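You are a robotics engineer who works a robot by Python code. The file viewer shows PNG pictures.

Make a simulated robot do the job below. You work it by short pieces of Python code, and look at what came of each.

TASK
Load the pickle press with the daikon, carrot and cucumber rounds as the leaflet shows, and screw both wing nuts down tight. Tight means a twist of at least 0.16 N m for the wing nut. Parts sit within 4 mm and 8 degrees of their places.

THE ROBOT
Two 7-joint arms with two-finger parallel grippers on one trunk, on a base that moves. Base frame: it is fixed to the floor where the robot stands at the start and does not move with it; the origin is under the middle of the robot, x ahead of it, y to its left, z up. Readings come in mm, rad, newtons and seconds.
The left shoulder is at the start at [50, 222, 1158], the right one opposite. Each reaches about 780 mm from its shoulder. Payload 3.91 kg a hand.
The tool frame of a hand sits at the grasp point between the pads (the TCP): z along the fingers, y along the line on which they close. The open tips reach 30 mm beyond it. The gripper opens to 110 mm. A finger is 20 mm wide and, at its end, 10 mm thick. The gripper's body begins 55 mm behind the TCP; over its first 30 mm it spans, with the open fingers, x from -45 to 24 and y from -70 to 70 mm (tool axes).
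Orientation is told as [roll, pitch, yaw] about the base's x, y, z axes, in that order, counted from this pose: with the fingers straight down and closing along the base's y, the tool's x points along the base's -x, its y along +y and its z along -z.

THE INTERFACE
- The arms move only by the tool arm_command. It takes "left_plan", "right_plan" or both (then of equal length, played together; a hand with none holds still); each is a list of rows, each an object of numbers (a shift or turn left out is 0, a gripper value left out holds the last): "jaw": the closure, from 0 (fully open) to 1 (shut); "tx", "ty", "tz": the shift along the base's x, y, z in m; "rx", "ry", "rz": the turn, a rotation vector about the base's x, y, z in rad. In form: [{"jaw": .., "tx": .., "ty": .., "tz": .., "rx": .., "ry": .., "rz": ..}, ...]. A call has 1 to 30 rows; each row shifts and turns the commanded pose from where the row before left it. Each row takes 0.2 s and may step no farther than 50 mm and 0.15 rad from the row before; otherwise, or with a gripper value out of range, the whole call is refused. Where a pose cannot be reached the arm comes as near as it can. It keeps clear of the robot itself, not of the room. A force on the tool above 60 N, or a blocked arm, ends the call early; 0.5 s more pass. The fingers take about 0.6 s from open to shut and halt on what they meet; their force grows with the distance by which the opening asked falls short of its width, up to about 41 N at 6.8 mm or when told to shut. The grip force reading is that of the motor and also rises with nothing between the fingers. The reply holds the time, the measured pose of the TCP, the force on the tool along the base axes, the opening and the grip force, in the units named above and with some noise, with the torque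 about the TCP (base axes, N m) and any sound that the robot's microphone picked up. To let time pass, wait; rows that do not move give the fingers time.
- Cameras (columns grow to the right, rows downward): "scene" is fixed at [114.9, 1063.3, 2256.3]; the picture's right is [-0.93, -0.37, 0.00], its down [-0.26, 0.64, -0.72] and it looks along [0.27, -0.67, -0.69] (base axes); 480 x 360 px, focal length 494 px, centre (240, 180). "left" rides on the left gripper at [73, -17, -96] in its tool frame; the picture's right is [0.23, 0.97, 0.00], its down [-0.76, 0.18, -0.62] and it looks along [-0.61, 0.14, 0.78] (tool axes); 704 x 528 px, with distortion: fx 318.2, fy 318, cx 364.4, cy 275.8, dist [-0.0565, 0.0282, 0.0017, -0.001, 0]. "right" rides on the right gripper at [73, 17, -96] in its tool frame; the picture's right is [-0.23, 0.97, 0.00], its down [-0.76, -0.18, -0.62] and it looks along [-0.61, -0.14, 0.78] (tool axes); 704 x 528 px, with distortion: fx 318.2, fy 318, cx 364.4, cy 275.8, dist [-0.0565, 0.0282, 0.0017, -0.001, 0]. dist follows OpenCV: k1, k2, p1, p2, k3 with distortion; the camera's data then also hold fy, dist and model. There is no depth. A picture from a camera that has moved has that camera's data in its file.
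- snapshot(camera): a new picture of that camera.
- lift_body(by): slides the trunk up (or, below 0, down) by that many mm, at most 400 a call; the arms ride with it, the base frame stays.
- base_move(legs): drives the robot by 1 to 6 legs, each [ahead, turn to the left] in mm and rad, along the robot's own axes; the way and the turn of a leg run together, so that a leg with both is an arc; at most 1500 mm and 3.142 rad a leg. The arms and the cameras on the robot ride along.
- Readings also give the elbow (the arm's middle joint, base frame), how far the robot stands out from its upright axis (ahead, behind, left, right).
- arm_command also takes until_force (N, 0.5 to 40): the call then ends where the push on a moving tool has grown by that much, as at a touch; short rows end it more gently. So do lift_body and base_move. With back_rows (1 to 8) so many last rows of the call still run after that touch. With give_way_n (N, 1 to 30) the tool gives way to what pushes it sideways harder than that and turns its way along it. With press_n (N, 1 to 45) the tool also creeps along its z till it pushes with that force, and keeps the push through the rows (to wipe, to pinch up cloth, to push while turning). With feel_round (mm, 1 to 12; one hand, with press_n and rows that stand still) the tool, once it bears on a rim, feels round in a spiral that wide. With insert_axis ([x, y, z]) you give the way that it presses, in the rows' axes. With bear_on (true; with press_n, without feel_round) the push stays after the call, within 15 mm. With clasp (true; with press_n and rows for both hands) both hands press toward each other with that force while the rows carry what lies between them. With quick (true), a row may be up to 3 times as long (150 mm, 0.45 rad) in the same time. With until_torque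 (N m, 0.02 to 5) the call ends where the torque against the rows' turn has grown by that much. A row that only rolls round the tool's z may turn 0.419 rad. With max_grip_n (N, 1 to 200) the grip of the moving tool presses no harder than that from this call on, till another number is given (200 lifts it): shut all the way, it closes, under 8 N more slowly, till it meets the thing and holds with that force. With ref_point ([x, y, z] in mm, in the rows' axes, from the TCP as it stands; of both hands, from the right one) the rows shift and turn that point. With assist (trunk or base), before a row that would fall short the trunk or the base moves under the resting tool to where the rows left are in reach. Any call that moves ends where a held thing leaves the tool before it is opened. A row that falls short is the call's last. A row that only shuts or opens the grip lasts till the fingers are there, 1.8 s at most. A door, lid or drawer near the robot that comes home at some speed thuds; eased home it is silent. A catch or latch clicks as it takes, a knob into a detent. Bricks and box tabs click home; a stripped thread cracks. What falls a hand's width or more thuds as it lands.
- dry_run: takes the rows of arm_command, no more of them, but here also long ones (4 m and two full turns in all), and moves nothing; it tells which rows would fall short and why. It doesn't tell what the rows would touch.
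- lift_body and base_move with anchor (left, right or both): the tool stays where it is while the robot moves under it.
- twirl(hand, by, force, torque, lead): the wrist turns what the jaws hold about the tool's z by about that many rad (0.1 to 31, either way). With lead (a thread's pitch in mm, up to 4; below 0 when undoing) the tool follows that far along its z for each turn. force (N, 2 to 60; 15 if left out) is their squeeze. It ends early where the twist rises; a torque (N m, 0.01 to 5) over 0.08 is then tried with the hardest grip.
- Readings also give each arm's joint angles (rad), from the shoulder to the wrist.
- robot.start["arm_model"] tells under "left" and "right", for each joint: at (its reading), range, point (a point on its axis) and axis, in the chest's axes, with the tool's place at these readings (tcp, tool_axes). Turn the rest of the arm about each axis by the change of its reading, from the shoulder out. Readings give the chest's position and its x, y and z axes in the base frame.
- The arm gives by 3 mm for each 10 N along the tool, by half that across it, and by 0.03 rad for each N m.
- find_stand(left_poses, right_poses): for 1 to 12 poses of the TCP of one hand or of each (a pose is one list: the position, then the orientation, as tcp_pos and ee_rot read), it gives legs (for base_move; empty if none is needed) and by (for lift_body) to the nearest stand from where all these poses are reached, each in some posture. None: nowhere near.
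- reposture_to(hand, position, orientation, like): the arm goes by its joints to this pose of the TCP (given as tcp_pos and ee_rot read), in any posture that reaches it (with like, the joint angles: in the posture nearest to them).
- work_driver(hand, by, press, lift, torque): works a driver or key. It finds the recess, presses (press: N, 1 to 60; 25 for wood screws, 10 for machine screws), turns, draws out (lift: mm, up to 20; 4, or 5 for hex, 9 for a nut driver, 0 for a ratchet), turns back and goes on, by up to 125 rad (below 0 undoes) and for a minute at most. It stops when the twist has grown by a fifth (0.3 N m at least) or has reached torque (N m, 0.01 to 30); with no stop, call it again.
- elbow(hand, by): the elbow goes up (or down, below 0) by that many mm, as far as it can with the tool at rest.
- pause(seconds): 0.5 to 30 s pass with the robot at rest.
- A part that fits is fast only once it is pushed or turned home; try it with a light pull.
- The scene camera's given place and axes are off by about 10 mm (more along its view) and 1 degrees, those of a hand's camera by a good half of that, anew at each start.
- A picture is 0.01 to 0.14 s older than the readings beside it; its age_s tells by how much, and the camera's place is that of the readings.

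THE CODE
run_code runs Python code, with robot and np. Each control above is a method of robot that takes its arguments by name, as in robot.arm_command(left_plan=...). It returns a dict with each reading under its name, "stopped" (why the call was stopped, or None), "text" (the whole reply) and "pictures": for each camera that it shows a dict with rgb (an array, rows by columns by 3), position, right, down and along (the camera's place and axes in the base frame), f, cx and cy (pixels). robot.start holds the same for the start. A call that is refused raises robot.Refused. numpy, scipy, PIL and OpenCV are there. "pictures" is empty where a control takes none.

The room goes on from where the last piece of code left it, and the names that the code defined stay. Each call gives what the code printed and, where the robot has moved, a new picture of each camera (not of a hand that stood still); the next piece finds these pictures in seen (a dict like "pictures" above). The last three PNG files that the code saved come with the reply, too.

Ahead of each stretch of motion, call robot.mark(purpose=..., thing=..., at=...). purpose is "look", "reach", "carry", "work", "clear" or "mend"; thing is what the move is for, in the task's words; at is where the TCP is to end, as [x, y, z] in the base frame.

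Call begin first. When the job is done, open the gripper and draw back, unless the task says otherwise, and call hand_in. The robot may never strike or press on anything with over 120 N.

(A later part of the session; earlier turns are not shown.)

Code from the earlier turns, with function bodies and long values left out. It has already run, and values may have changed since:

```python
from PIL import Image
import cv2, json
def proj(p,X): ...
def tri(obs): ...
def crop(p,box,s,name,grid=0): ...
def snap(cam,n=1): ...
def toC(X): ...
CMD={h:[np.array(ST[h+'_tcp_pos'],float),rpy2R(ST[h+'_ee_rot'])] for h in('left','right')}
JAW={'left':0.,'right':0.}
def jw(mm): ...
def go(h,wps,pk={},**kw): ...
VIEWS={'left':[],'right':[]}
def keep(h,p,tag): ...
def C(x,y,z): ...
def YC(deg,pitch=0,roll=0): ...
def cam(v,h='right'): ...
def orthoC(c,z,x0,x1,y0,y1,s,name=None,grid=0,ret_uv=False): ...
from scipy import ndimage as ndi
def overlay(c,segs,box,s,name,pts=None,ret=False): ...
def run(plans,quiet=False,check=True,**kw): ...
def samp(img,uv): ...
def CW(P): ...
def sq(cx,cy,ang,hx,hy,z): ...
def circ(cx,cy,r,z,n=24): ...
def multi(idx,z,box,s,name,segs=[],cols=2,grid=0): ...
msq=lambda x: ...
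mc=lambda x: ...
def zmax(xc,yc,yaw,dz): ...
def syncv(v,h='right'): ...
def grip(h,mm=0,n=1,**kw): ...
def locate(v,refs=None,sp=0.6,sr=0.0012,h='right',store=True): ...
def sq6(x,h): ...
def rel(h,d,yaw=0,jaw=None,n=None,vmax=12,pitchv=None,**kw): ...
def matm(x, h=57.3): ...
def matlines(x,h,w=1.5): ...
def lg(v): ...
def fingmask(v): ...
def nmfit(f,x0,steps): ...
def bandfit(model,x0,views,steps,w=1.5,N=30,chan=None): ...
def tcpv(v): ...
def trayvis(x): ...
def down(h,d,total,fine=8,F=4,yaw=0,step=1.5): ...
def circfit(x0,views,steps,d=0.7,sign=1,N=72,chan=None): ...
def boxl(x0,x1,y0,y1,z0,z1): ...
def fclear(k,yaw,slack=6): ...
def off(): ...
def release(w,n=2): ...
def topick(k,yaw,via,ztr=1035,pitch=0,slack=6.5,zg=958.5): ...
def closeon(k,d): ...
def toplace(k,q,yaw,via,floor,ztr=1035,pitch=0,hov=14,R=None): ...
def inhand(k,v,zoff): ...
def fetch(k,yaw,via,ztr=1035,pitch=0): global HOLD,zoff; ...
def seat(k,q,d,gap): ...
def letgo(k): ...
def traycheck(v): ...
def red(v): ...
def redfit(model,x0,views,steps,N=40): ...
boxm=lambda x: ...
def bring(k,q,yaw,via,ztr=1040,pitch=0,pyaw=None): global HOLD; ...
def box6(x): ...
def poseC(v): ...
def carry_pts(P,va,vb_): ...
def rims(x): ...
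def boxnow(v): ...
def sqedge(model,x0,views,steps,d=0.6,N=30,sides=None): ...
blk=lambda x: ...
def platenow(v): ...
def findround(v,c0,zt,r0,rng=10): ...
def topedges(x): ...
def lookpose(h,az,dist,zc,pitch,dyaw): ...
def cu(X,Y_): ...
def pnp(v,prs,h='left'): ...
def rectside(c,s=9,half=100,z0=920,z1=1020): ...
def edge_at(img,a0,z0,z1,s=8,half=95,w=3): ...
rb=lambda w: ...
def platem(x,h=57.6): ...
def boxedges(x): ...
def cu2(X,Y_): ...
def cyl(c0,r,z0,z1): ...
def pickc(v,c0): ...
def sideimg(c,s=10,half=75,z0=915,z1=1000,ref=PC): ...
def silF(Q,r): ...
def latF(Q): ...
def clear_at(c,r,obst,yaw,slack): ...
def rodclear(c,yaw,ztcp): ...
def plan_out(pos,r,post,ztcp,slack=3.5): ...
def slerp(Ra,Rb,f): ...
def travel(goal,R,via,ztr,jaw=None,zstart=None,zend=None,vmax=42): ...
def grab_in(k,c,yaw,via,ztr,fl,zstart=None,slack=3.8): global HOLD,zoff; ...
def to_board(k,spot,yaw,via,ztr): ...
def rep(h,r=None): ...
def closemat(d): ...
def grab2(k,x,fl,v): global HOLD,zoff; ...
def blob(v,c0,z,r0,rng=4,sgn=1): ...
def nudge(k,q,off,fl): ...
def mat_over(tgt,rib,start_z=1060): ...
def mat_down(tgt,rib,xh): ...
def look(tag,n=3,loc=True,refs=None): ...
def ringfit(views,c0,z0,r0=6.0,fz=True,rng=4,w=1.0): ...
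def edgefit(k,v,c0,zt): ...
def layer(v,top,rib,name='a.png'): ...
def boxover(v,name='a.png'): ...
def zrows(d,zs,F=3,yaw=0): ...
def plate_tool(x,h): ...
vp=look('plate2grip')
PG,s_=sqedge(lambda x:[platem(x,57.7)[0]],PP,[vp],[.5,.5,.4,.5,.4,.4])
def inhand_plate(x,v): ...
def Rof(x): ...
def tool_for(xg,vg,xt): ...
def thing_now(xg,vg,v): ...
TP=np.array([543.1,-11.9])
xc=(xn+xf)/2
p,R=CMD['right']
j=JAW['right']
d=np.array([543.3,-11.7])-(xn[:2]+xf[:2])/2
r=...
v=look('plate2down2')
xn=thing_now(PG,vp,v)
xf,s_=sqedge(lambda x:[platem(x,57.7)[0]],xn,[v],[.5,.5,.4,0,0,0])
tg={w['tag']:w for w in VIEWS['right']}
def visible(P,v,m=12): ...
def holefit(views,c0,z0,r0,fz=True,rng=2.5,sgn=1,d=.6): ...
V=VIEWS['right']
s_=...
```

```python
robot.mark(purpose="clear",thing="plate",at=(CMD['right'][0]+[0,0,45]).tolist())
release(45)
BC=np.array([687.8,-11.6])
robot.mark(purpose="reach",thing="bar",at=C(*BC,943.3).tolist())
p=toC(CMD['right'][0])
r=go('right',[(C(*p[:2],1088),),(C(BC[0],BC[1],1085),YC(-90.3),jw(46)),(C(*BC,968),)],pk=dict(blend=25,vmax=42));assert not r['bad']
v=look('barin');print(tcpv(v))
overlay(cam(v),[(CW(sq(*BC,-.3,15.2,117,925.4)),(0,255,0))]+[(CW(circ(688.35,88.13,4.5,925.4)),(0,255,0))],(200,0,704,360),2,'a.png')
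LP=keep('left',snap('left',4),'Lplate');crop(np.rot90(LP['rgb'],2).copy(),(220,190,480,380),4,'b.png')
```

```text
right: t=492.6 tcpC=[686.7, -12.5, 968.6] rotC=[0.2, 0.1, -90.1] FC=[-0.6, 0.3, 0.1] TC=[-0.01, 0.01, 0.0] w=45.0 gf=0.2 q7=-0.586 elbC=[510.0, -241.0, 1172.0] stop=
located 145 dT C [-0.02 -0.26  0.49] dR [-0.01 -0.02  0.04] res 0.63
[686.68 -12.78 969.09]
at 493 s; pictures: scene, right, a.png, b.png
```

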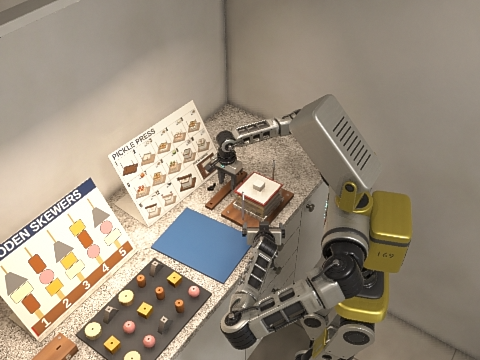

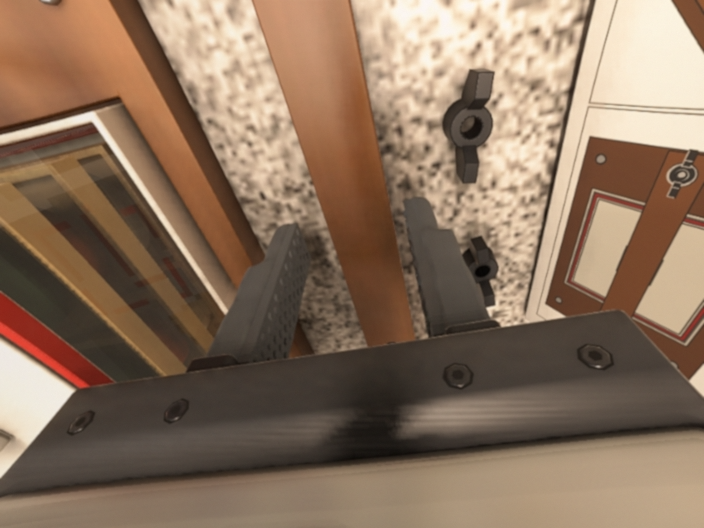

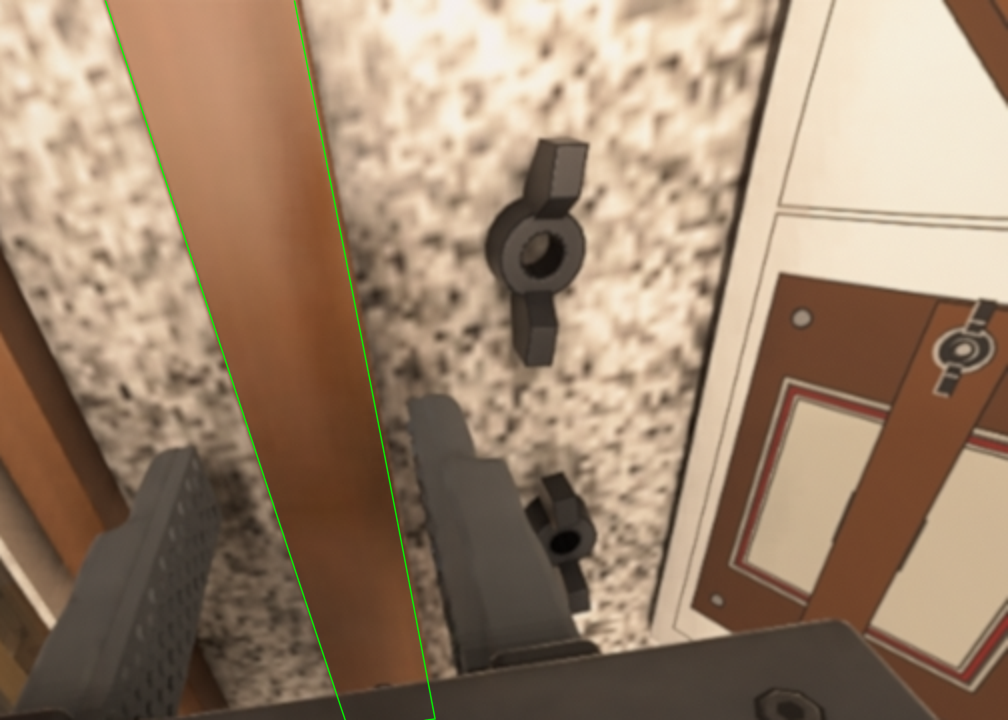

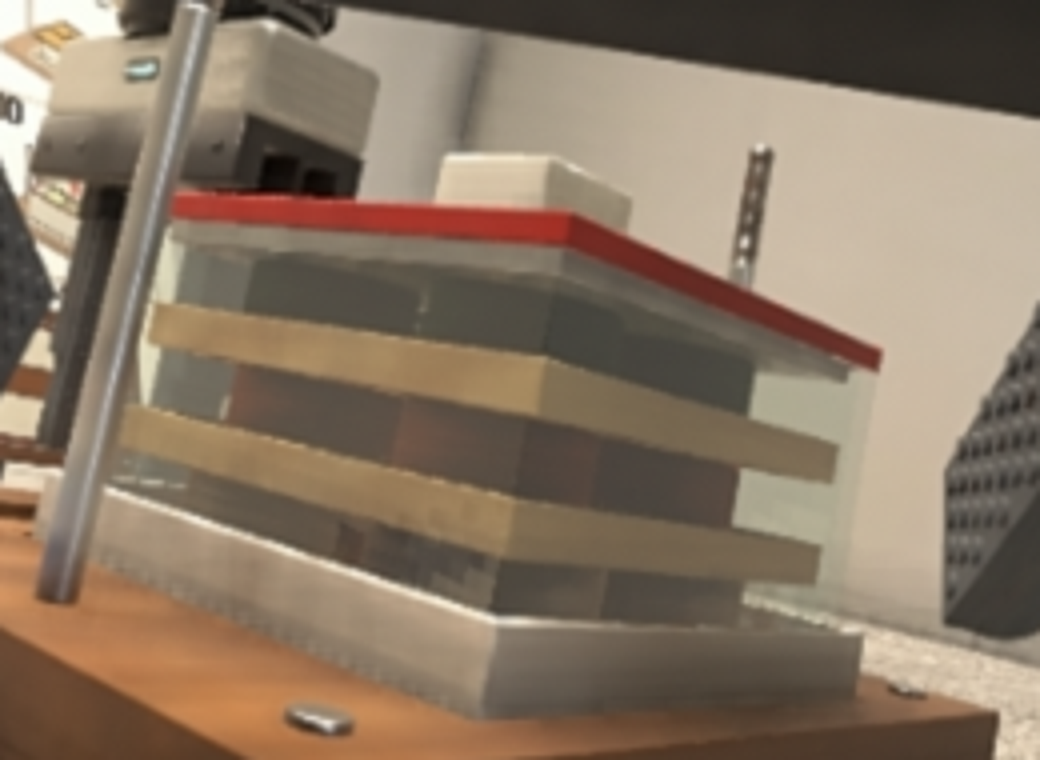

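```python
VBI=v;syncv(v);g=np.array([688.0,23,943.3])
robot.mark(purpose="reach",thing="bar",at=C(*g).tolist())
r=go('right',[(C(g[0],g[1],962),YC(-90.3),jw(42)),(C(*g),None,jw(40))],pk=dict(blend=10,vmax=22));assert not r['bad']
v=look('barpre');t=tcpv(v);print(t)
barm=lambda x:[sq(x[0],x[1],x[2],x[3],117,925.4)]
xl,s_=holefit([v],(688.35,88.13),925.4,4.5,fz=False);print('hole L',xl,s_)
overlay(cam(v),[(CW(sq(*BC,-.3,15.2,117,925.4)),(0,255,0))]+[(CW(circ(688.35,88.13,4.5,925.4)),(0,255,0))],(200,0,704,360),2,'a.png')
```

```text
right: t=494.1 tcpC=[688.6, 25.0, 942.2] rotC=[-0.2, 0.0, -90.6] FC=[-0.6, 0.1, 0.4] TC=[0.01, -0.01, 0.03] w=40.1 gf=0.1 q7=-0.539 elbC=[522.0, -209.0, 1159.0] stop=
located 93 dT C [-0.81  0.21  1.13] dR [ 0.01 -0.02  0.07] res 0.27
[687.77  25.21 943.33]
hole L [687.5   88.19   4.63 925.4 ] 0.3582
at 494 s; pictures: scene, right, a.png
```

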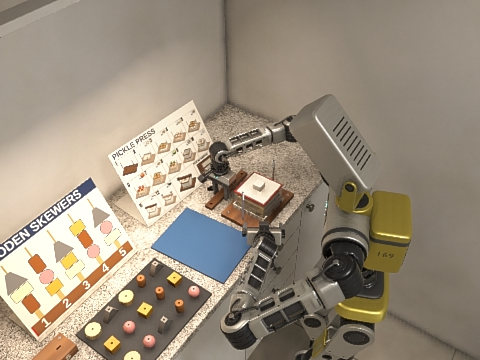

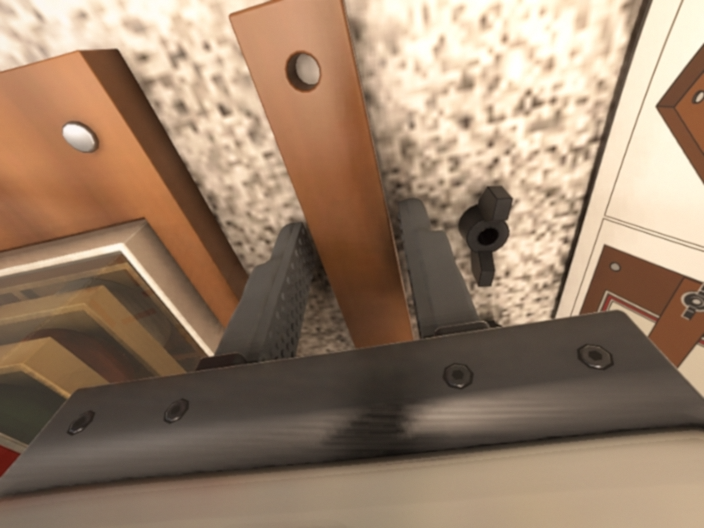

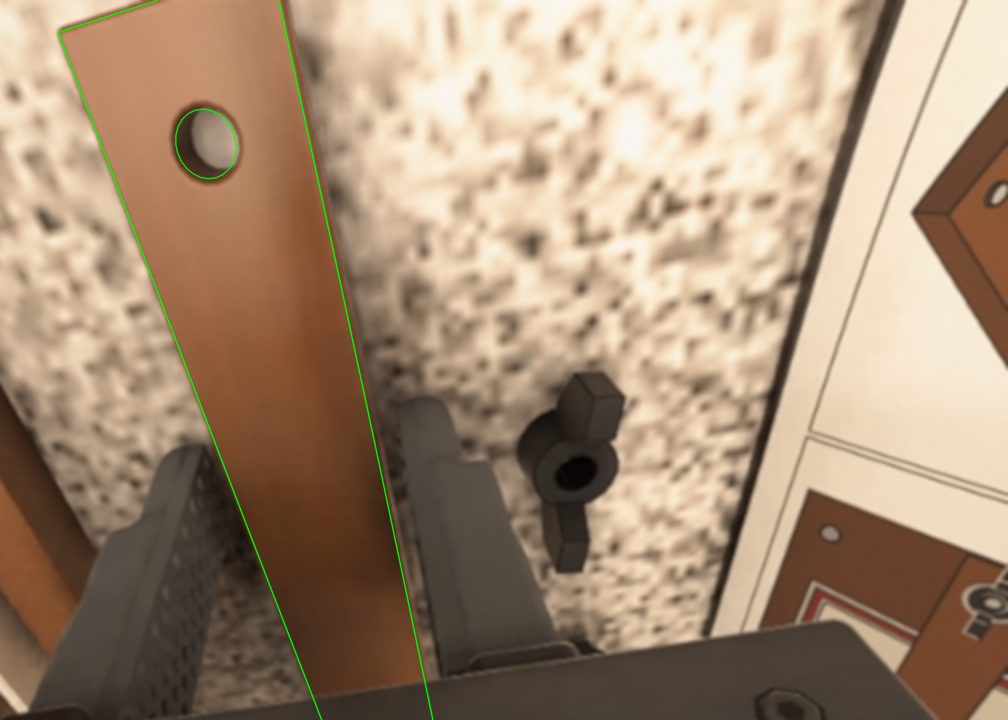

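```python
VBP=v;p,R=CMD['right']
r=run({'right':[(p,R,jw(36)),(p,R,1.0)]},max_grip_n=200,check=False,quiet=True)
if r['right_finger_force']<25: r=grip('right',0,quiet=True)
rep('right')
vbar=look('bargrip');t=tcpv(vbar);print(t);syncv(vbar)
a=orthoC(cam(vbar),925.4,665,711,-70,112,6,'a.png')
# rod tips in earlier pictures
tg={w['tag']:w for w in VIEWS['right']}
for nm,c0 in (('L',(544.3,89.3)),('R',(543.4,-110.5))):
    print(nm,[(i,w['tag'],round(float(np.linalg.norm(toC(cam(w)['position'])-[*c0,1068])))) for i,w in enumerate(VIEWS['right']) if visible([[*c0,1068]],w,20)])
```

```text
right: t=495.1 tcpC=[688.6, 25.0, 942.1] rotC=[-0.2, -0.1, -90.6] FC=[-0.4, 0.3, -0.2] TC=[-0.02, -0.03, 0.03] w=30.8 gf=41.1 q7=-0.539 elbC=[522.0, -207.0, 1160.0] stop=
located 97 dT C [-0.84  0.32  1.07] dR [ 0.01 -0.02  0.07] res 0.31
[687.75  25.32 943.17]
L [(1, 'afterdrive', 291), (2, 'afterdrive2', 299), (54, 'K4over', 115), (62, 'K1over', 86), (157, 'K4over', 84), (165, 'K2over', 114)]
R [(0, 'start', 379), (2, 'afterdrive2', 325), (3, 'overpress', 237), (4, 'overtray', 162), (80, 'box2up', 215)]
at 495 s; pictures: scene, right, a.png
```

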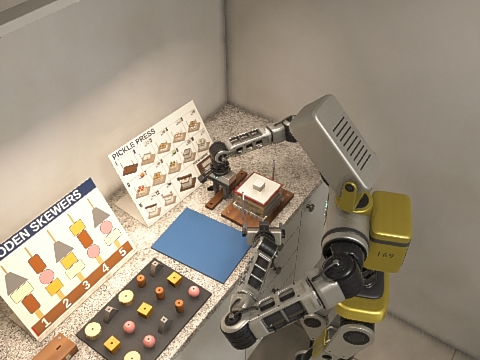

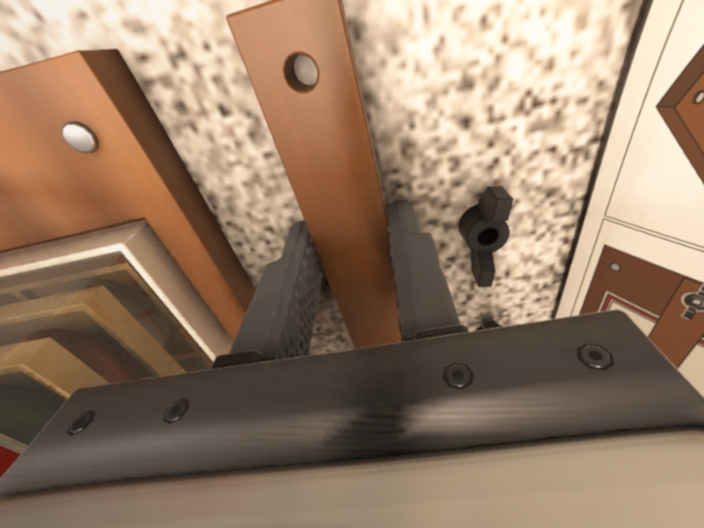

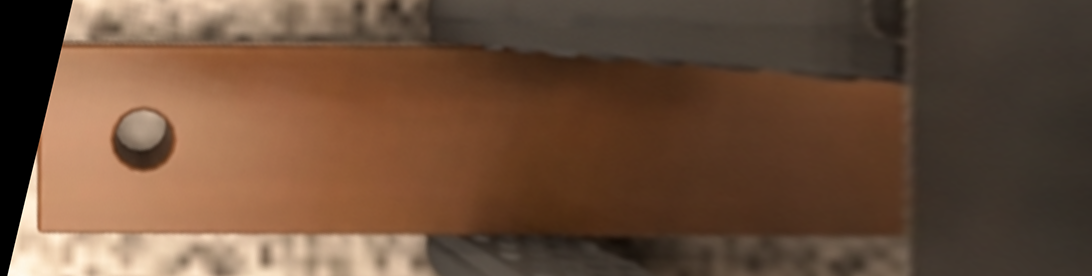

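```python
def bar_edges(v,z,x0,ya,yb,yaw=0,yref=0,hw=15.5):
    c=cam(v);img=v['rgb'].astype(np.float32);sat=cv2.GaussianBlur((img[...,0]-img[...,2])/(img.sum(2)+30),(0,0),.5);out={}
    for sd in(-1,1):
        P=[]
        for y_ in np.arange(ya,yb,2.):
            xs=x0-np.tan(np.radians(yaw))*(y_-yref)+sd*hw+np.arange(-2.5,2.5,.05)
            W=np.c_[xs,0*xs+y_,0*xs+z]
            if not visible(W[[0,-1]],v,4): continue
            g=samp(lg(v),proj(c,CW(W)));s=samp(sat,proj(c,CW(W)));e=-sd*ndi.gaussian_filter1d(s,4,order=1);i=e.argmax()
            if 5<i<len(xs)-5: P.append((y_,xs[i]))
        P=np.array(P)
        if len(P)>8:
            k=np.polyfit(P[:,0],P[:,1],1)
            for it in range(3):
                res=P[:,1]-np.polyval(k,P[:,0]);m=abs(res)<max(.15,2*np.median(abs(res)));k=np.polyfit(P[m,0],P[m,1],1)
            out[sd]=k;print('side',sd,'n',m.sum(),'range',P[m,0].min(),P[m,0].max(),'x@88',np.polyval(k,88).round(2),'x@-112',np.polyval(k,-112).round(2),'yaw',(-np.degrees(k[0])).round(2),'res',res[m].std().round(2))
    return out
for w in (VBI,VBP,vbar): print(w['tag']);bar_edges(w,925.4,687.8,-110,102)
for w in (VBP,vbar): print(holefit([w],(688.,88.13),925.4,5.2,fz=False,d=.4,rng=1.6))
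V=VIEWS['right'];ims=[]
for i,c0 in [(157,(544.3,89.3)),(165,(544.3,89.3)),(62,(544.3,89.3)),(54,(544.3,89.3)),(3,(543.4,-110.5)),(4,(543.4,-110.5)),(80,(543.4,-110.5)),(2,(543.4,-110.5))]:
    w=V[i];uv=proj(cam(w),CW(np.array([[*c0,1064]])))[0];h_=40 if c0[1]>0 else 20;u0=int(np.clip(uv[0]-h_,0,704-2*h_));v0=int(np.clip(uv[1]-h_,0,528-2*h_))
    ims.append(overlay(cam(w),[(CW(circ(*c0,4,z_)),(0,255,0)) for z_ in(1068,1058)],(u0,v0,u0+2*h_,v0+2*h_),180/h_,None,ret=True))
Image.fromarray(np.vstack([np.hstack(ims[:4]),np.hstack(ims[4:])])).save('a.png')
```

```text
barin
side -1 n 78 range -104.0 70.0 x@88 672.72 x@-112 672.2 yaw -0.15 res 0.07
side 1 n 60 range -104.0 62.0 x@88 704.67 x@-112 703.14 yaw -0.44 res 0.07
barpre
side -1 n 50 range -36.0 100.0 x@88 672.8 x@-112 671.98 yaw -0.23 res 0.05
side 1 n 60 range -36.0 100.0 x@88 704.31 x@-112 702.43 yaw -0.54 res 0.07
bargrip
side -1 n 52 range -36.0 100.0 x@88 672.21 x@-112 671.66 yaw -0.16 res 0.06
side 1 n 31 range 40.0 100.0 x@88 703.68 x@-112 702.34 yaw -0.38 res 0.04
(array([688.67,  88.13,   5.33, 925.4 ]), 0.5837)
(array([688.06,  88.18,   5.29, 925.4 ]), 0.5881)
at 495 s; pictures: a.png
```

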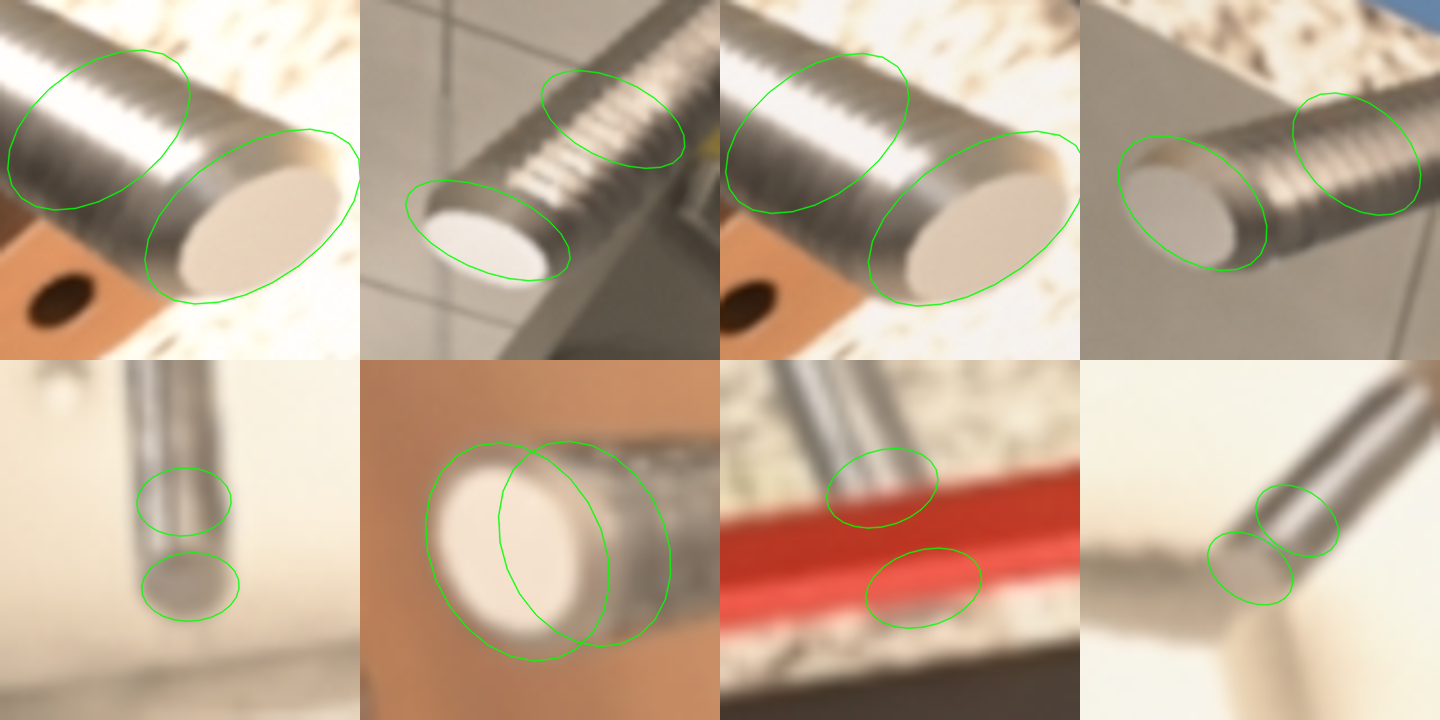

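```python
def tile2px(i,c0,px):
    w=V[i];uv=proj(cam(w),CW(np.array([[*c0,1064]])))[0];h_=40 if c0[1]>0 else 20;u0=int(np.clip(uv[0]-h_,0,704-2*h_));v0=int(np.clip(uv[1]-h_,0,528-2*h_));s=180/h_
    return (cam(w),u0+(px[0]+.5)/s-.5,v0+(px[1]+.5)/s-.5)
X,e=tri([tile2px(i,(544.3,89.3),px) for i,px in ((157,(260,228)),(165,(126,249)),(62,(266,236)),(54,(100,216)))]);RL=toC(X);print(RL,e)
X,e=tri([tile2px(i,(543.4,-110.5),px) for i,px in ((3,(187,226)),(4,(148,190)),(2,(170,208)))]);RR=toC(X);print(RR,e)
from numpy.fft import rfft,rfftfreq
for i in (157,165,62,54):
    c=cam(V[i]);cp=toC(c['position']);d=cp[:2]-RL[:2];d/=np.linalg.norm(d);zs=np.arange(1046,1066,.02);acc=0
    for a in np.radians([-30,-15,0,15,30]):
        dd=np.array([[np.cos(a),-np.sin(a)],[np.sin(a),np.cos(a)]])@d;P=np.c_[np.tile(RL[:2]+4*dd,(len(zs),1)),zs];g=samp(V[i]['rgb'].astype(float).mean(2),proj(c,CW(P)));g=(g-ndi.gaussian_filter1d(g,60))*np.hanning(len(g))
        acc=acc+abs(rfft(g,16384))**2
    f_=rfftfreq(16384,.02);m=(f_>0.35)&(f_<1.6);print(i,'pitch',1/f_[m][acc[m].argmax()])
```

```text
[ 544.07   89.01 1069.  ] [0.2, 0.2, 0.2, 0.0]
[ 543.18 -110.28 1068.19] [0.1, 0.1, 0.1]
157 pitch 1.2412121212121212
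165 pitch 1.9980487804878049
62 pitch 1.2459315589353612
54 pitch 1.2459315589353612
at 495 s; pictures: none, as the robot has not moved
```

```python
RL=np.array([544.15,89.25,1069.]);RR=np.array([543.25,-110.6,1068.6])
BG=np.array([688.0,88.15,-.27,925.4,0,0])      # pose of the left hole's top in view vbar
pt,Rt_=tool_for(BG,vbar,[*RL[:2],-.26,1031.6+15.6,0,0]);g=toC(pt);print(g)
robot.mark(purpose="carry",thing="bar",at=pt.tolist())
t=tcpv(vbar);zh=g[2]+(1075-1031.6)
r=go('right',[(C(*t[:2],1030),),(C(625,g[1],1128),Rt_),(C(g[0],g[1],1128),),(C(g[0],g[1],zh),)],pk=dict(blend=20,vmax=36));assert not r['bad']
def barstate(v,name='a.png'):
    xn=thing_now(BG,vbar,v);Rb=Rof(xn);o=np.array([xn[0],xn[1],xn[3]]);hl=o+Rb@[0,0,-15.6];hr=o+Rb@[0,-199.9,-15.6]
    print('pose',xn,'\n L hole bottom - rod',hl-RL,' R',hr-RR)
    loc=lambda S:CW(S@Rb.T+o)
    uv=proj(cam(v),CW(o[None]))[0];u0=int(uv[0]-45);v0=int(max(0,uv[1]-45))
    overlay(cam(v),[(loc(circ(0,0,5.3,0)),(0,255,0)),(loc(circ(0,0,4.5,-15.6)),(255,255,0)),(CW(circ(*RL[:2],3,RL[2])),(0,0,255))],(u0,v0,u0+90,v0+90),9,name)
    return xn,hl,hr
v=look('barover');xn,hl,hr=barstate(v)
p=snap('left',4);crop(np.rot90(p['rgb'],2).copy(),(330,190,470,290),7,'b.png')
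```

```text
[ 543.91   26.42 1064.97]
right: t=497.6 tcpC=[546.0, 24.7, 1107.1] rotC=[-0.2, 0.0, -90.6] FC=[0.0, 0.8, -0.1] TC=[0.05, -0.01, -0.03] w=30.8 gf=41.0 q7=-0.061 elbC=[505.0, -253.0, 1230.0] stop=
located 746 dT C [-1.27  0.84  0.11] dR [0.11 0.08 0.03] res 0.17
pose [ 544.97   88.46   -0.31 1089.65    0.19    0.11] 
 L hole bottom - rod [ 0.79 -0.74  5.05]  R [ 0.6  -0.79  4.77]
at 498 s; pictures: scene, right, a.png, b.png
```

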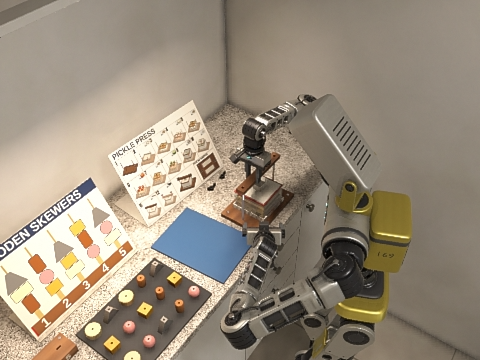

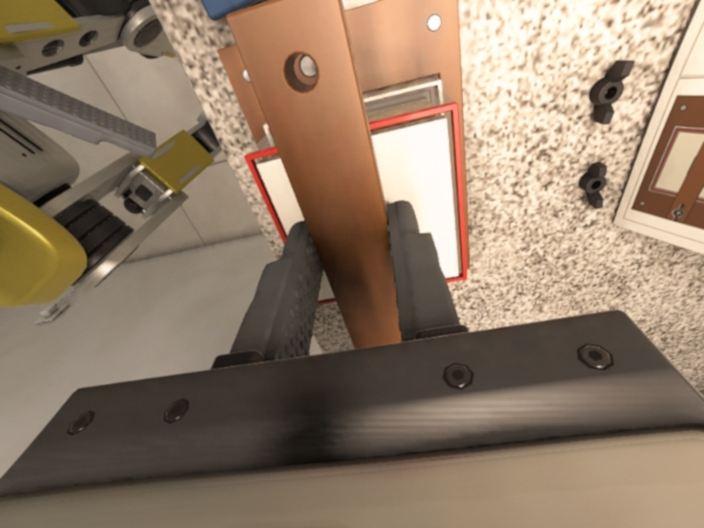

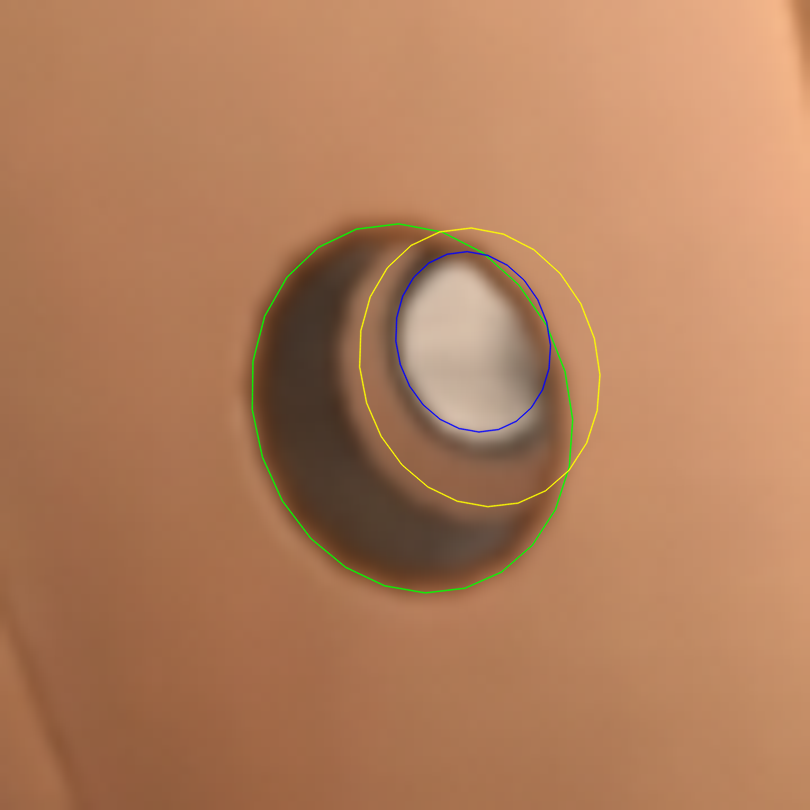

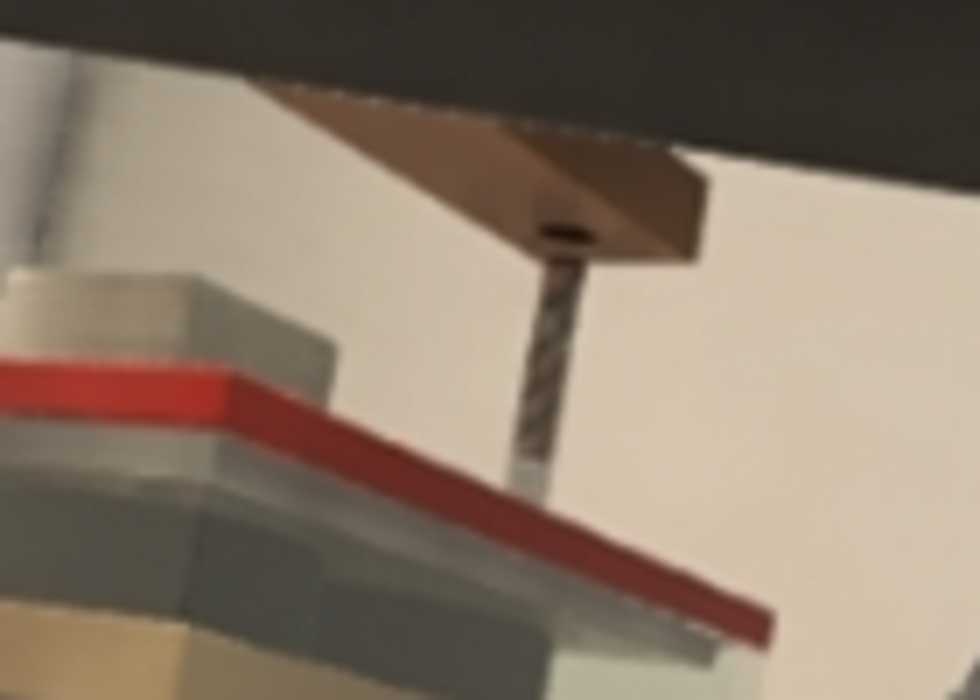

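```python
r=zrows((-0.7,0.5),[1,3,4.5,6,7.5,9,11,14],F=4)
v=look('baron');xn,hl,hr=barstate(v)
if not r['bad']:
    gap=hl[2]+RL[2]-1031.6;d=-(hl[:2]-RL[:2]*0-RL[:2]*0);d=RL[:2]-hl[:2];print(gap,d)
```

```text
right: t=499.5 tcpC=[545.5, 25.2, 1093.3] rotC=[-0.2, 0.0, -90.5] FC=[-0.2, 0.6, -0.4] TC=[0.04, -0.01, -0.02] w=30.8 gf=41.1 q7=-0.065 elbC=[504.0, -255.0, 1225.0] stop=
located 680 dT C [-0.72  0.49 -0.15] dR [ 0.11  0.07 -0.  ] res 0.18
pose [ 544.91   88.61   -0.23 1075.59    0.19    0.11] 
 L hole bottom - rod [ 0.73 -0.59 -9.01]  R [ 0.82 -0.64 -9.29]
1097.3868696560708 [-0.73  0.59]
at 500 s; pictures: scene, right, a.png
```

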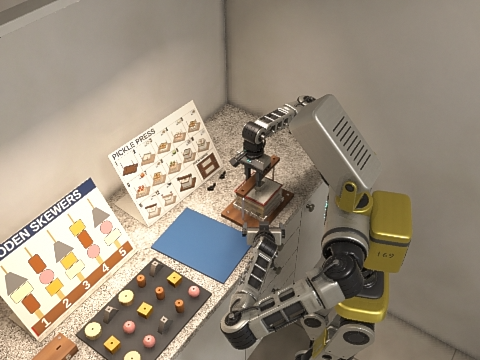

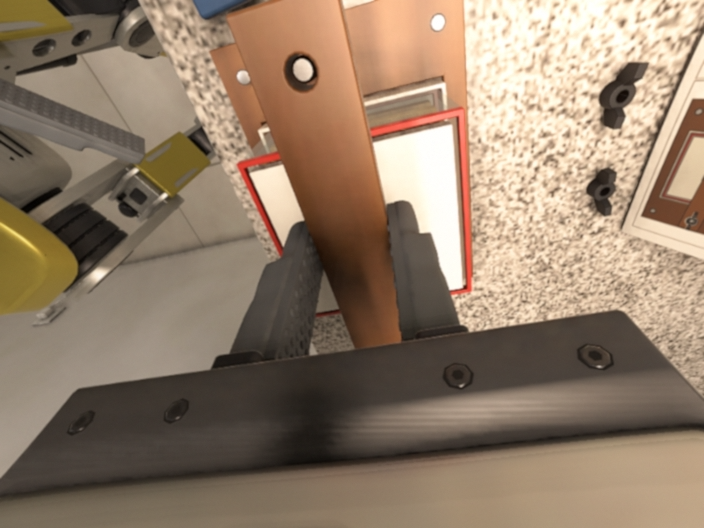

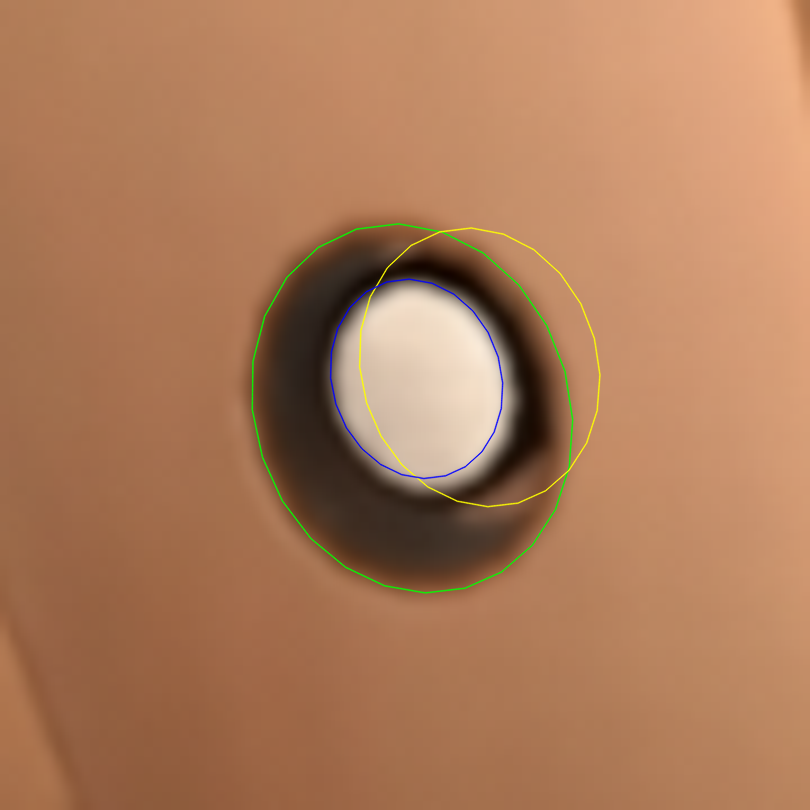

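```python
gap=hl[2]-1031.6;print(gap)
r=down('right',(-0.5,0.3),gap+3.5,fine=8,F=4)
v=look('bardown');xn,hl,hr=barstate(v);syncv(v);XBAR=xn
p=snap('left',4);crop(np.rot90(p['rgb'],2).copy(),(220,190,480,380),4,'b.png')
```

```text
28.38686965607053
right: t=502.1 tcpC=[544.1, 25.9, 1064.6] rotC=[-0.2, -0.1, -90.5] FC=[0.3, -0.1, 0.5] TC=[-0.05, -0.02, 0.02] w=30.8 gf=41.1 q7=-0.065 elbC=[501.0, -258.0, 1214.0] stop=stopped in row 10 (right hand): the force on the tool changed by as much as
located 547 dT C [-0.13  0.05  0.96] dR [ 0.09  0.04 -0.  ] res 0.16
pose [ 544.11   88.82   -0.23 1047.86    0.07    0.08] 
 L hole bottom - rod [ -0.06  -0.41 -36.74]  R [  0.03  -0.46 -36.57]
at 502 s; pictures: scene, right, a.png, b.png
```

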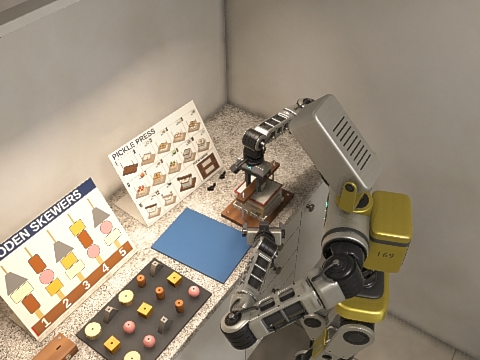

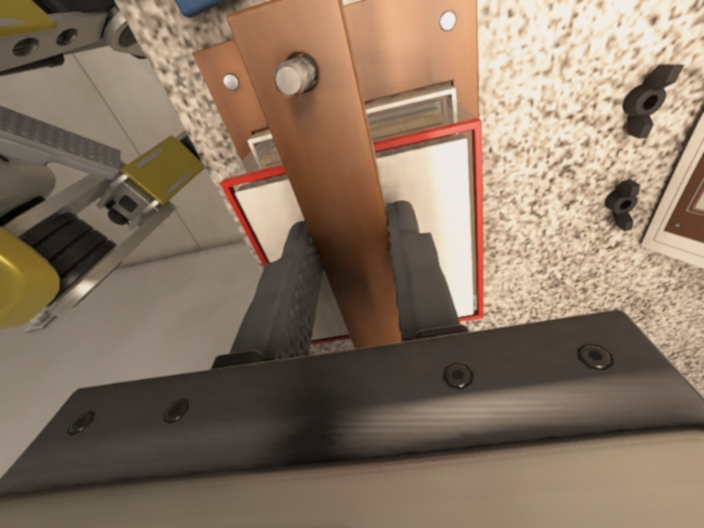

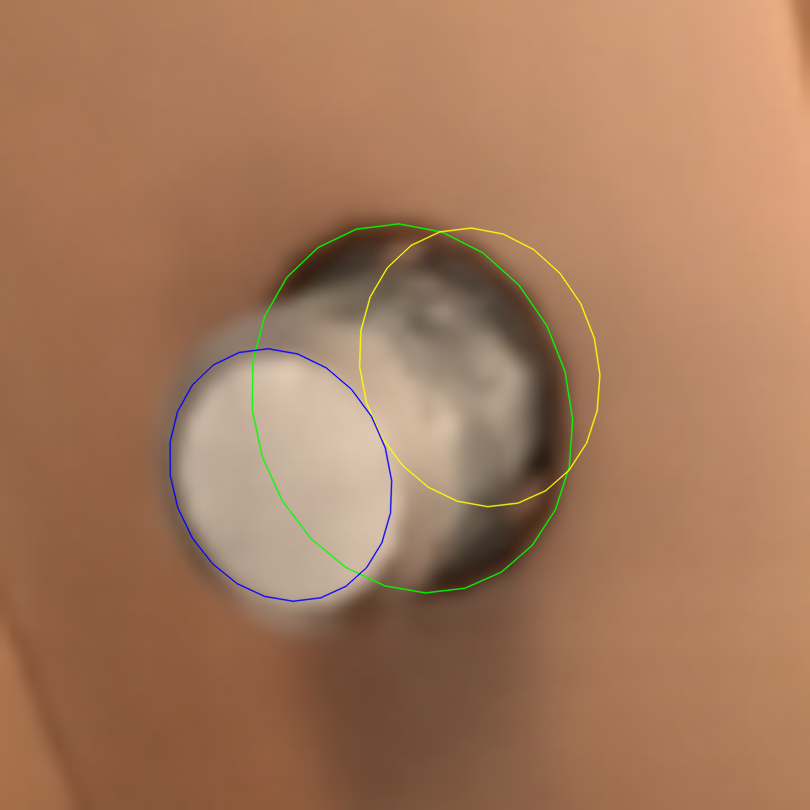

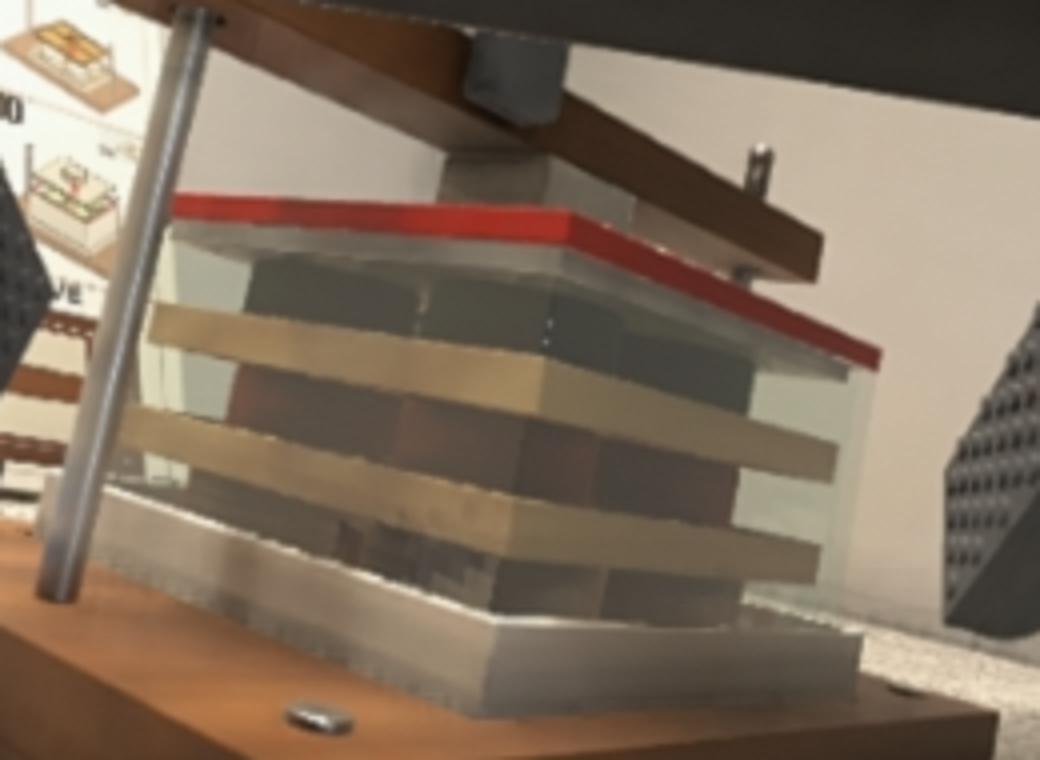

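```python
tg={w['tag']:w for w in VIEWS['right']}
N1=np.array([738,12.]);N2=np.array([742,-56.])
names=['barin','bargrip','D2in','K3down','Dchk','bardown','farside','C3board']
ims=[];ORG={}
for n in names:
    w=tg[n];c=cam(w);W=CW(np.array([[*N1,920]]));uv=proj(c,W)[0];D=np.linalg.norm(W-c['position']);h_=int(318*36/((W-c['position'])@c['along'])[0]);u0=int(np.clip(uv[0]-h_,0,704-2*h_));v0=int(np.clip(uv[1]-h_,0,528-2*h_))
    ORG[n]=(u0,v0,200/h_)
    a=np.array(Image.fromarray(w['rgb']).crop((u0,v0,u0+2*h_,v0+2*h_)).resize((400,400),Image.BICUBIC)).astype(float);a=(255*(a/255)**.6).astype(np.uint8);cv2.putText(a,n,(4,14),0,.5,(255,0,255),1);ims.append(a);print(n,(toC(c['position'])-[*N1,920]).round())
Image.fromarray(np.vstack([np.hstack(ims[:4]),np.hstack(ims[4:])])).save('a.png')
```

```text
barin [-31.  43. 142.]
bargrip [-29.  81. 116.]
D2in [-202.   12.  157.]
K3down [-201.   11.  189.]
Dchk [-202.   11.  185.]
bardown [-173.   82.  238.]
farside [  0. -52. 130.]
C3board [-19. 199. 129.]
at 502 s; pictures: a.png
```

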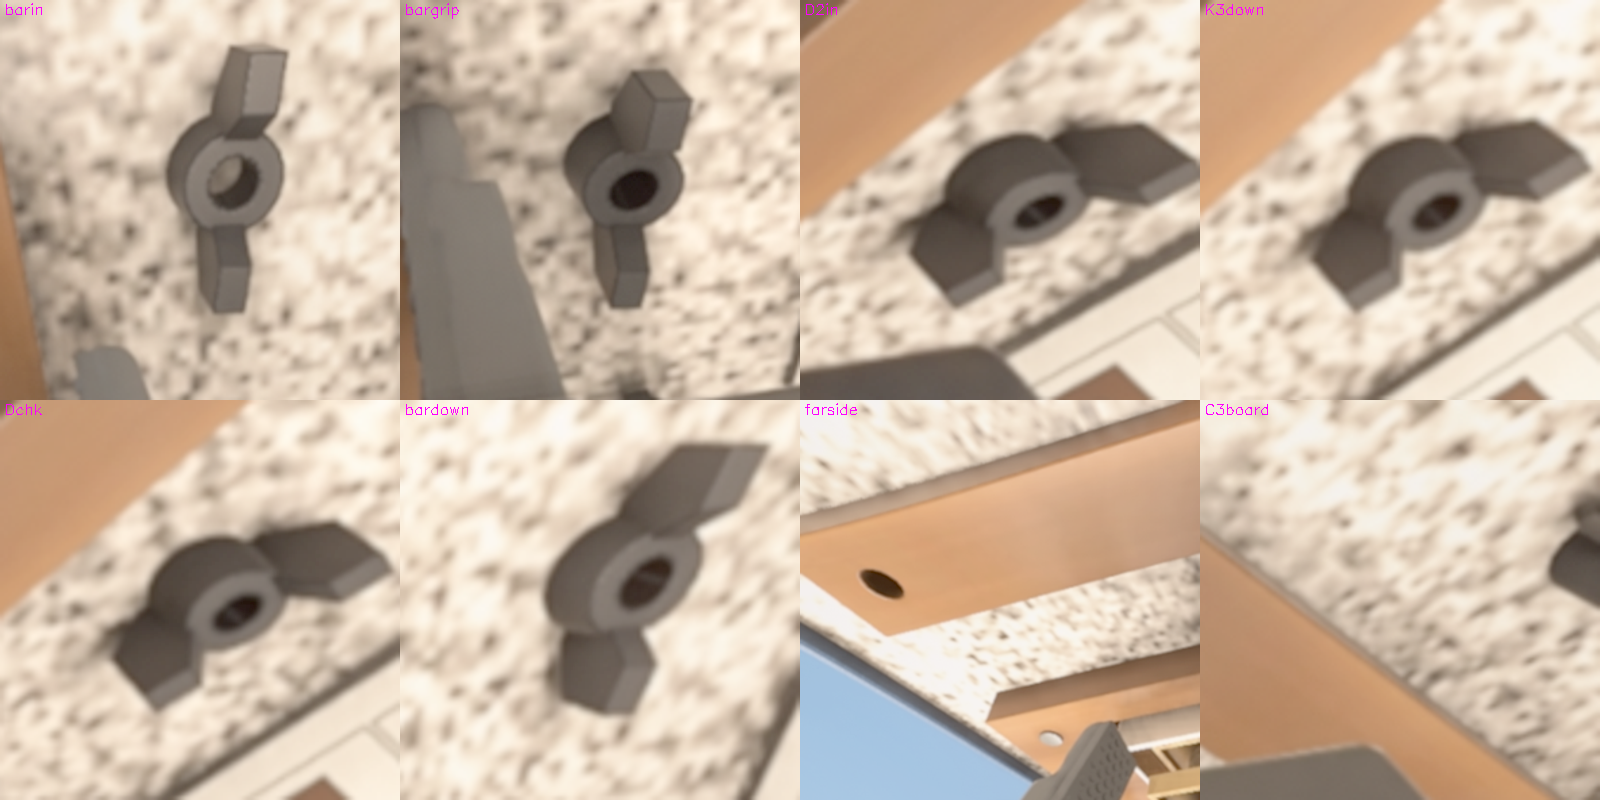

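```python
def T_(obs):
    X,e=tri([(cam(tg[n]),ORG[n][0]+(px[0]+.5)/ORG[n][2]-.5,ORG[n][1]+(px[1]+.5)/ORG[n][2]-.5) for n,px in obs.items()]);return toC(X),e
F={'bore':dict(barin=(233,183),bargrip=(234,189),D2in=(239,211),K3down=(237,212),Dchk=(237,213),bardown=(246,183)),
'+ton':dict(barin=(252,55),bargrip=(255,97),K3down=(379,155),Dchk=(381,157),bardown=(338,45)),
'+tof':dict(barin=(288,52),bargrip=(291,98),K3down=(390,170),Dchk=(391,171),bardown=(368,46)),
'+tin':dict(barin=(243,117),bargrip=(247,150),K3down=(327,186),Dchk=(329,187),bardown=(303,113)),
'+lon':dict(barin=(231,46),bargrip=(232,71),K3down=(338,120),Dchk=(338,121),bardown=(280,45)),
'-ton':dict(barin=(213,313),bargrip=(212,307),K3down=(151,295),Dchk=(153,297)),
'-tof':dict(barin=(243,312),bargrip=(242,307),K3down=(157,311),Dchk=(159,312)),
'-lon':dict(K3down=(112,257),Dchk=(113,258),bardown=(162,297),barin=(199,272))}
X={k:T_(o) for k,o in F.items()};b=X['bore'][0]
for k,(x,e) in X.items(): print(k,x,(x-[b[0],b[1],909.8]).round(1),e)
d=(X['+ton'][0]+X['+tof'][0]-X['-ton'][0]-X['-tof'][0])/2;print('span',np.linalg.norm(d),'yaw from +Y',np.degrees(np.arctan2(-d[0],d[1])))
```

```text
bore [743.19  14.44 921.59] [ 0.   0.  11.8] [0.1, 0.1, 0.1, 0.0, 0.1, 0.0]
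+ton [744.72  34.98 929.13] [ 1.5 20.5 19.3] [0.1, 0.8, 0.5, 0.5, 0.4]
+tof [749.93  34.02 928.73] [ 6.7 19.6 18.9] [0.4, 0.3, 0.1, 0.1, 0.1]
+tin [743.04  26.47 929.32] [-0.2 12.  19.5] [0.1, 0.3, 0.1, 0.1, 0.2]
+lon [744.12  35.21 918.42] [ 0.9 20.8  8.6] [0.3, 0.3, 0.2, 0.0, 0.2]
-ton [736.52  -4.41 930.64] [ -6.7 -18.8  20.8] [0.5, 0.3, 0.3, 0.2]
-tof [742.15  -6.19 929.51] [ -1.  -20.6  19.7] [0.3, 0.2, 0.4, 0.2]
-lon [737.87  -4.61 915.97] [ -5.3 -19.    6.2] [0.4, 0.6, 0.9, 1.9]
span 40.61315383920217 yaw from +Y -11.346912357482662
at 502 s; pictures: none, as the robot has not moved
```

```python
def nutm(x):
    """x: cx,cy,yaw,z(bottom),roll,pitch ; wings along local y"""
    R=Rof(x);o=np.array([x[0],x[1],x[3]]);L=[circ(0,0,8,11.8),circ(0,0,4,11.8),circ(0,0,8,0)]
    for s in(1,-1):
        L.append(np.array([[-2.75,12*s,19.5],[2.75,12*s,19.5],[2.75,20.3*s,19.5],[-2.75,20.3*s,19.5],[-2.75,12*s,19.5]]))
        L.append(np.array([[-2.75,20.3*s,19.5],[-2.75,20.3*s,8.5],[2.75,20.3*s,8.5],[2.75,20.3*s,19.5]]))
    return [S@R.T+o for S in L]
def nutpic(v,x,name=None,extra=[],hw=32,size=640):
    c=cam(v);W=CW(np.array([[x[0],x[1],x[3]+8]]));uv=proj(c,W)[0];h_=int(318*hw/((W-c['position'])@c['along'])[0]);u0=int(np.clip(uv[0]-h_,0,704-2*h_));v0=int(np.clip(uv[1]-h_,0,528-2*h_))
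    c=dict(c,rgb=(255*(c['rgb']/255.)**.6).astype(np.uint8))
    a=overlay(c,[(CW(S),(0,255,0)) for S in nutm(x)]+extra,(u0,v0,u0+2*h_,v0+2*h_),size/2/h_,None,ret=True);a=cv2.resize(a,(size,size))
    if name: Image.fromarray(a).save(name)
    return a
NX1=np.array([743.2,14.4,-11.3,909.8,0,0])
robot.mark(purpose="clear",thing="bar",at=(CMD['right'][0]+[0,0,40]).tolist())
release(42)
robot.mark(purpose="reach",thing="wing nut",at=C(743.2,14.4,946).tolist())
p=toC(CMD['right'][0]);R0_=CMD['right'][1];Rn=YC(-11.3)
r=go('right',[(C(*p[:2],1108),),(C(660,18,1108),slerp(R0_,Rn,.6),jw(50)),(C(743.2,14.4,1060),Rn,jw(52)),(C(743.2,14.4,968),)],pk=dict(blend=22,vmax=42));assert not r['bad']
v=look('nut1in');t=tcpv(v);print(t,holefit([v],NX1[:2],921.6,4,fz=False,d=.5,rng=1.6))
nutpic(v,NX1,'a.png',size=900)
LB=keep('left',snap('left',4),'Lbar');crop(np.rot90(LB['rgb'],2).copy(),(220,190,480,380),4,'b.png')
```

```text
right: t=506.2 tcpC=[744.0, 13.7, 968.0] rotC=[-0.1, 0.2, -11.6] FC=[-0.3, 0.0, -0.6] TC=[0.01, 0.03, 0.0] w=51.8 gf=0.0 q7=-2.114 elbC=[534.0, -182.0, 1166.0] stop=
located 279 dT C [-2.49  1.17  0.82] dR [0.01 0.02 0.08] res 0.28
[741.55  14.83 968.82] (array([743.44,  14.21,   4.14, 921.6 ]), 0.7246)
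at 506 s; pictures: scene, right, a.png, b.png
```

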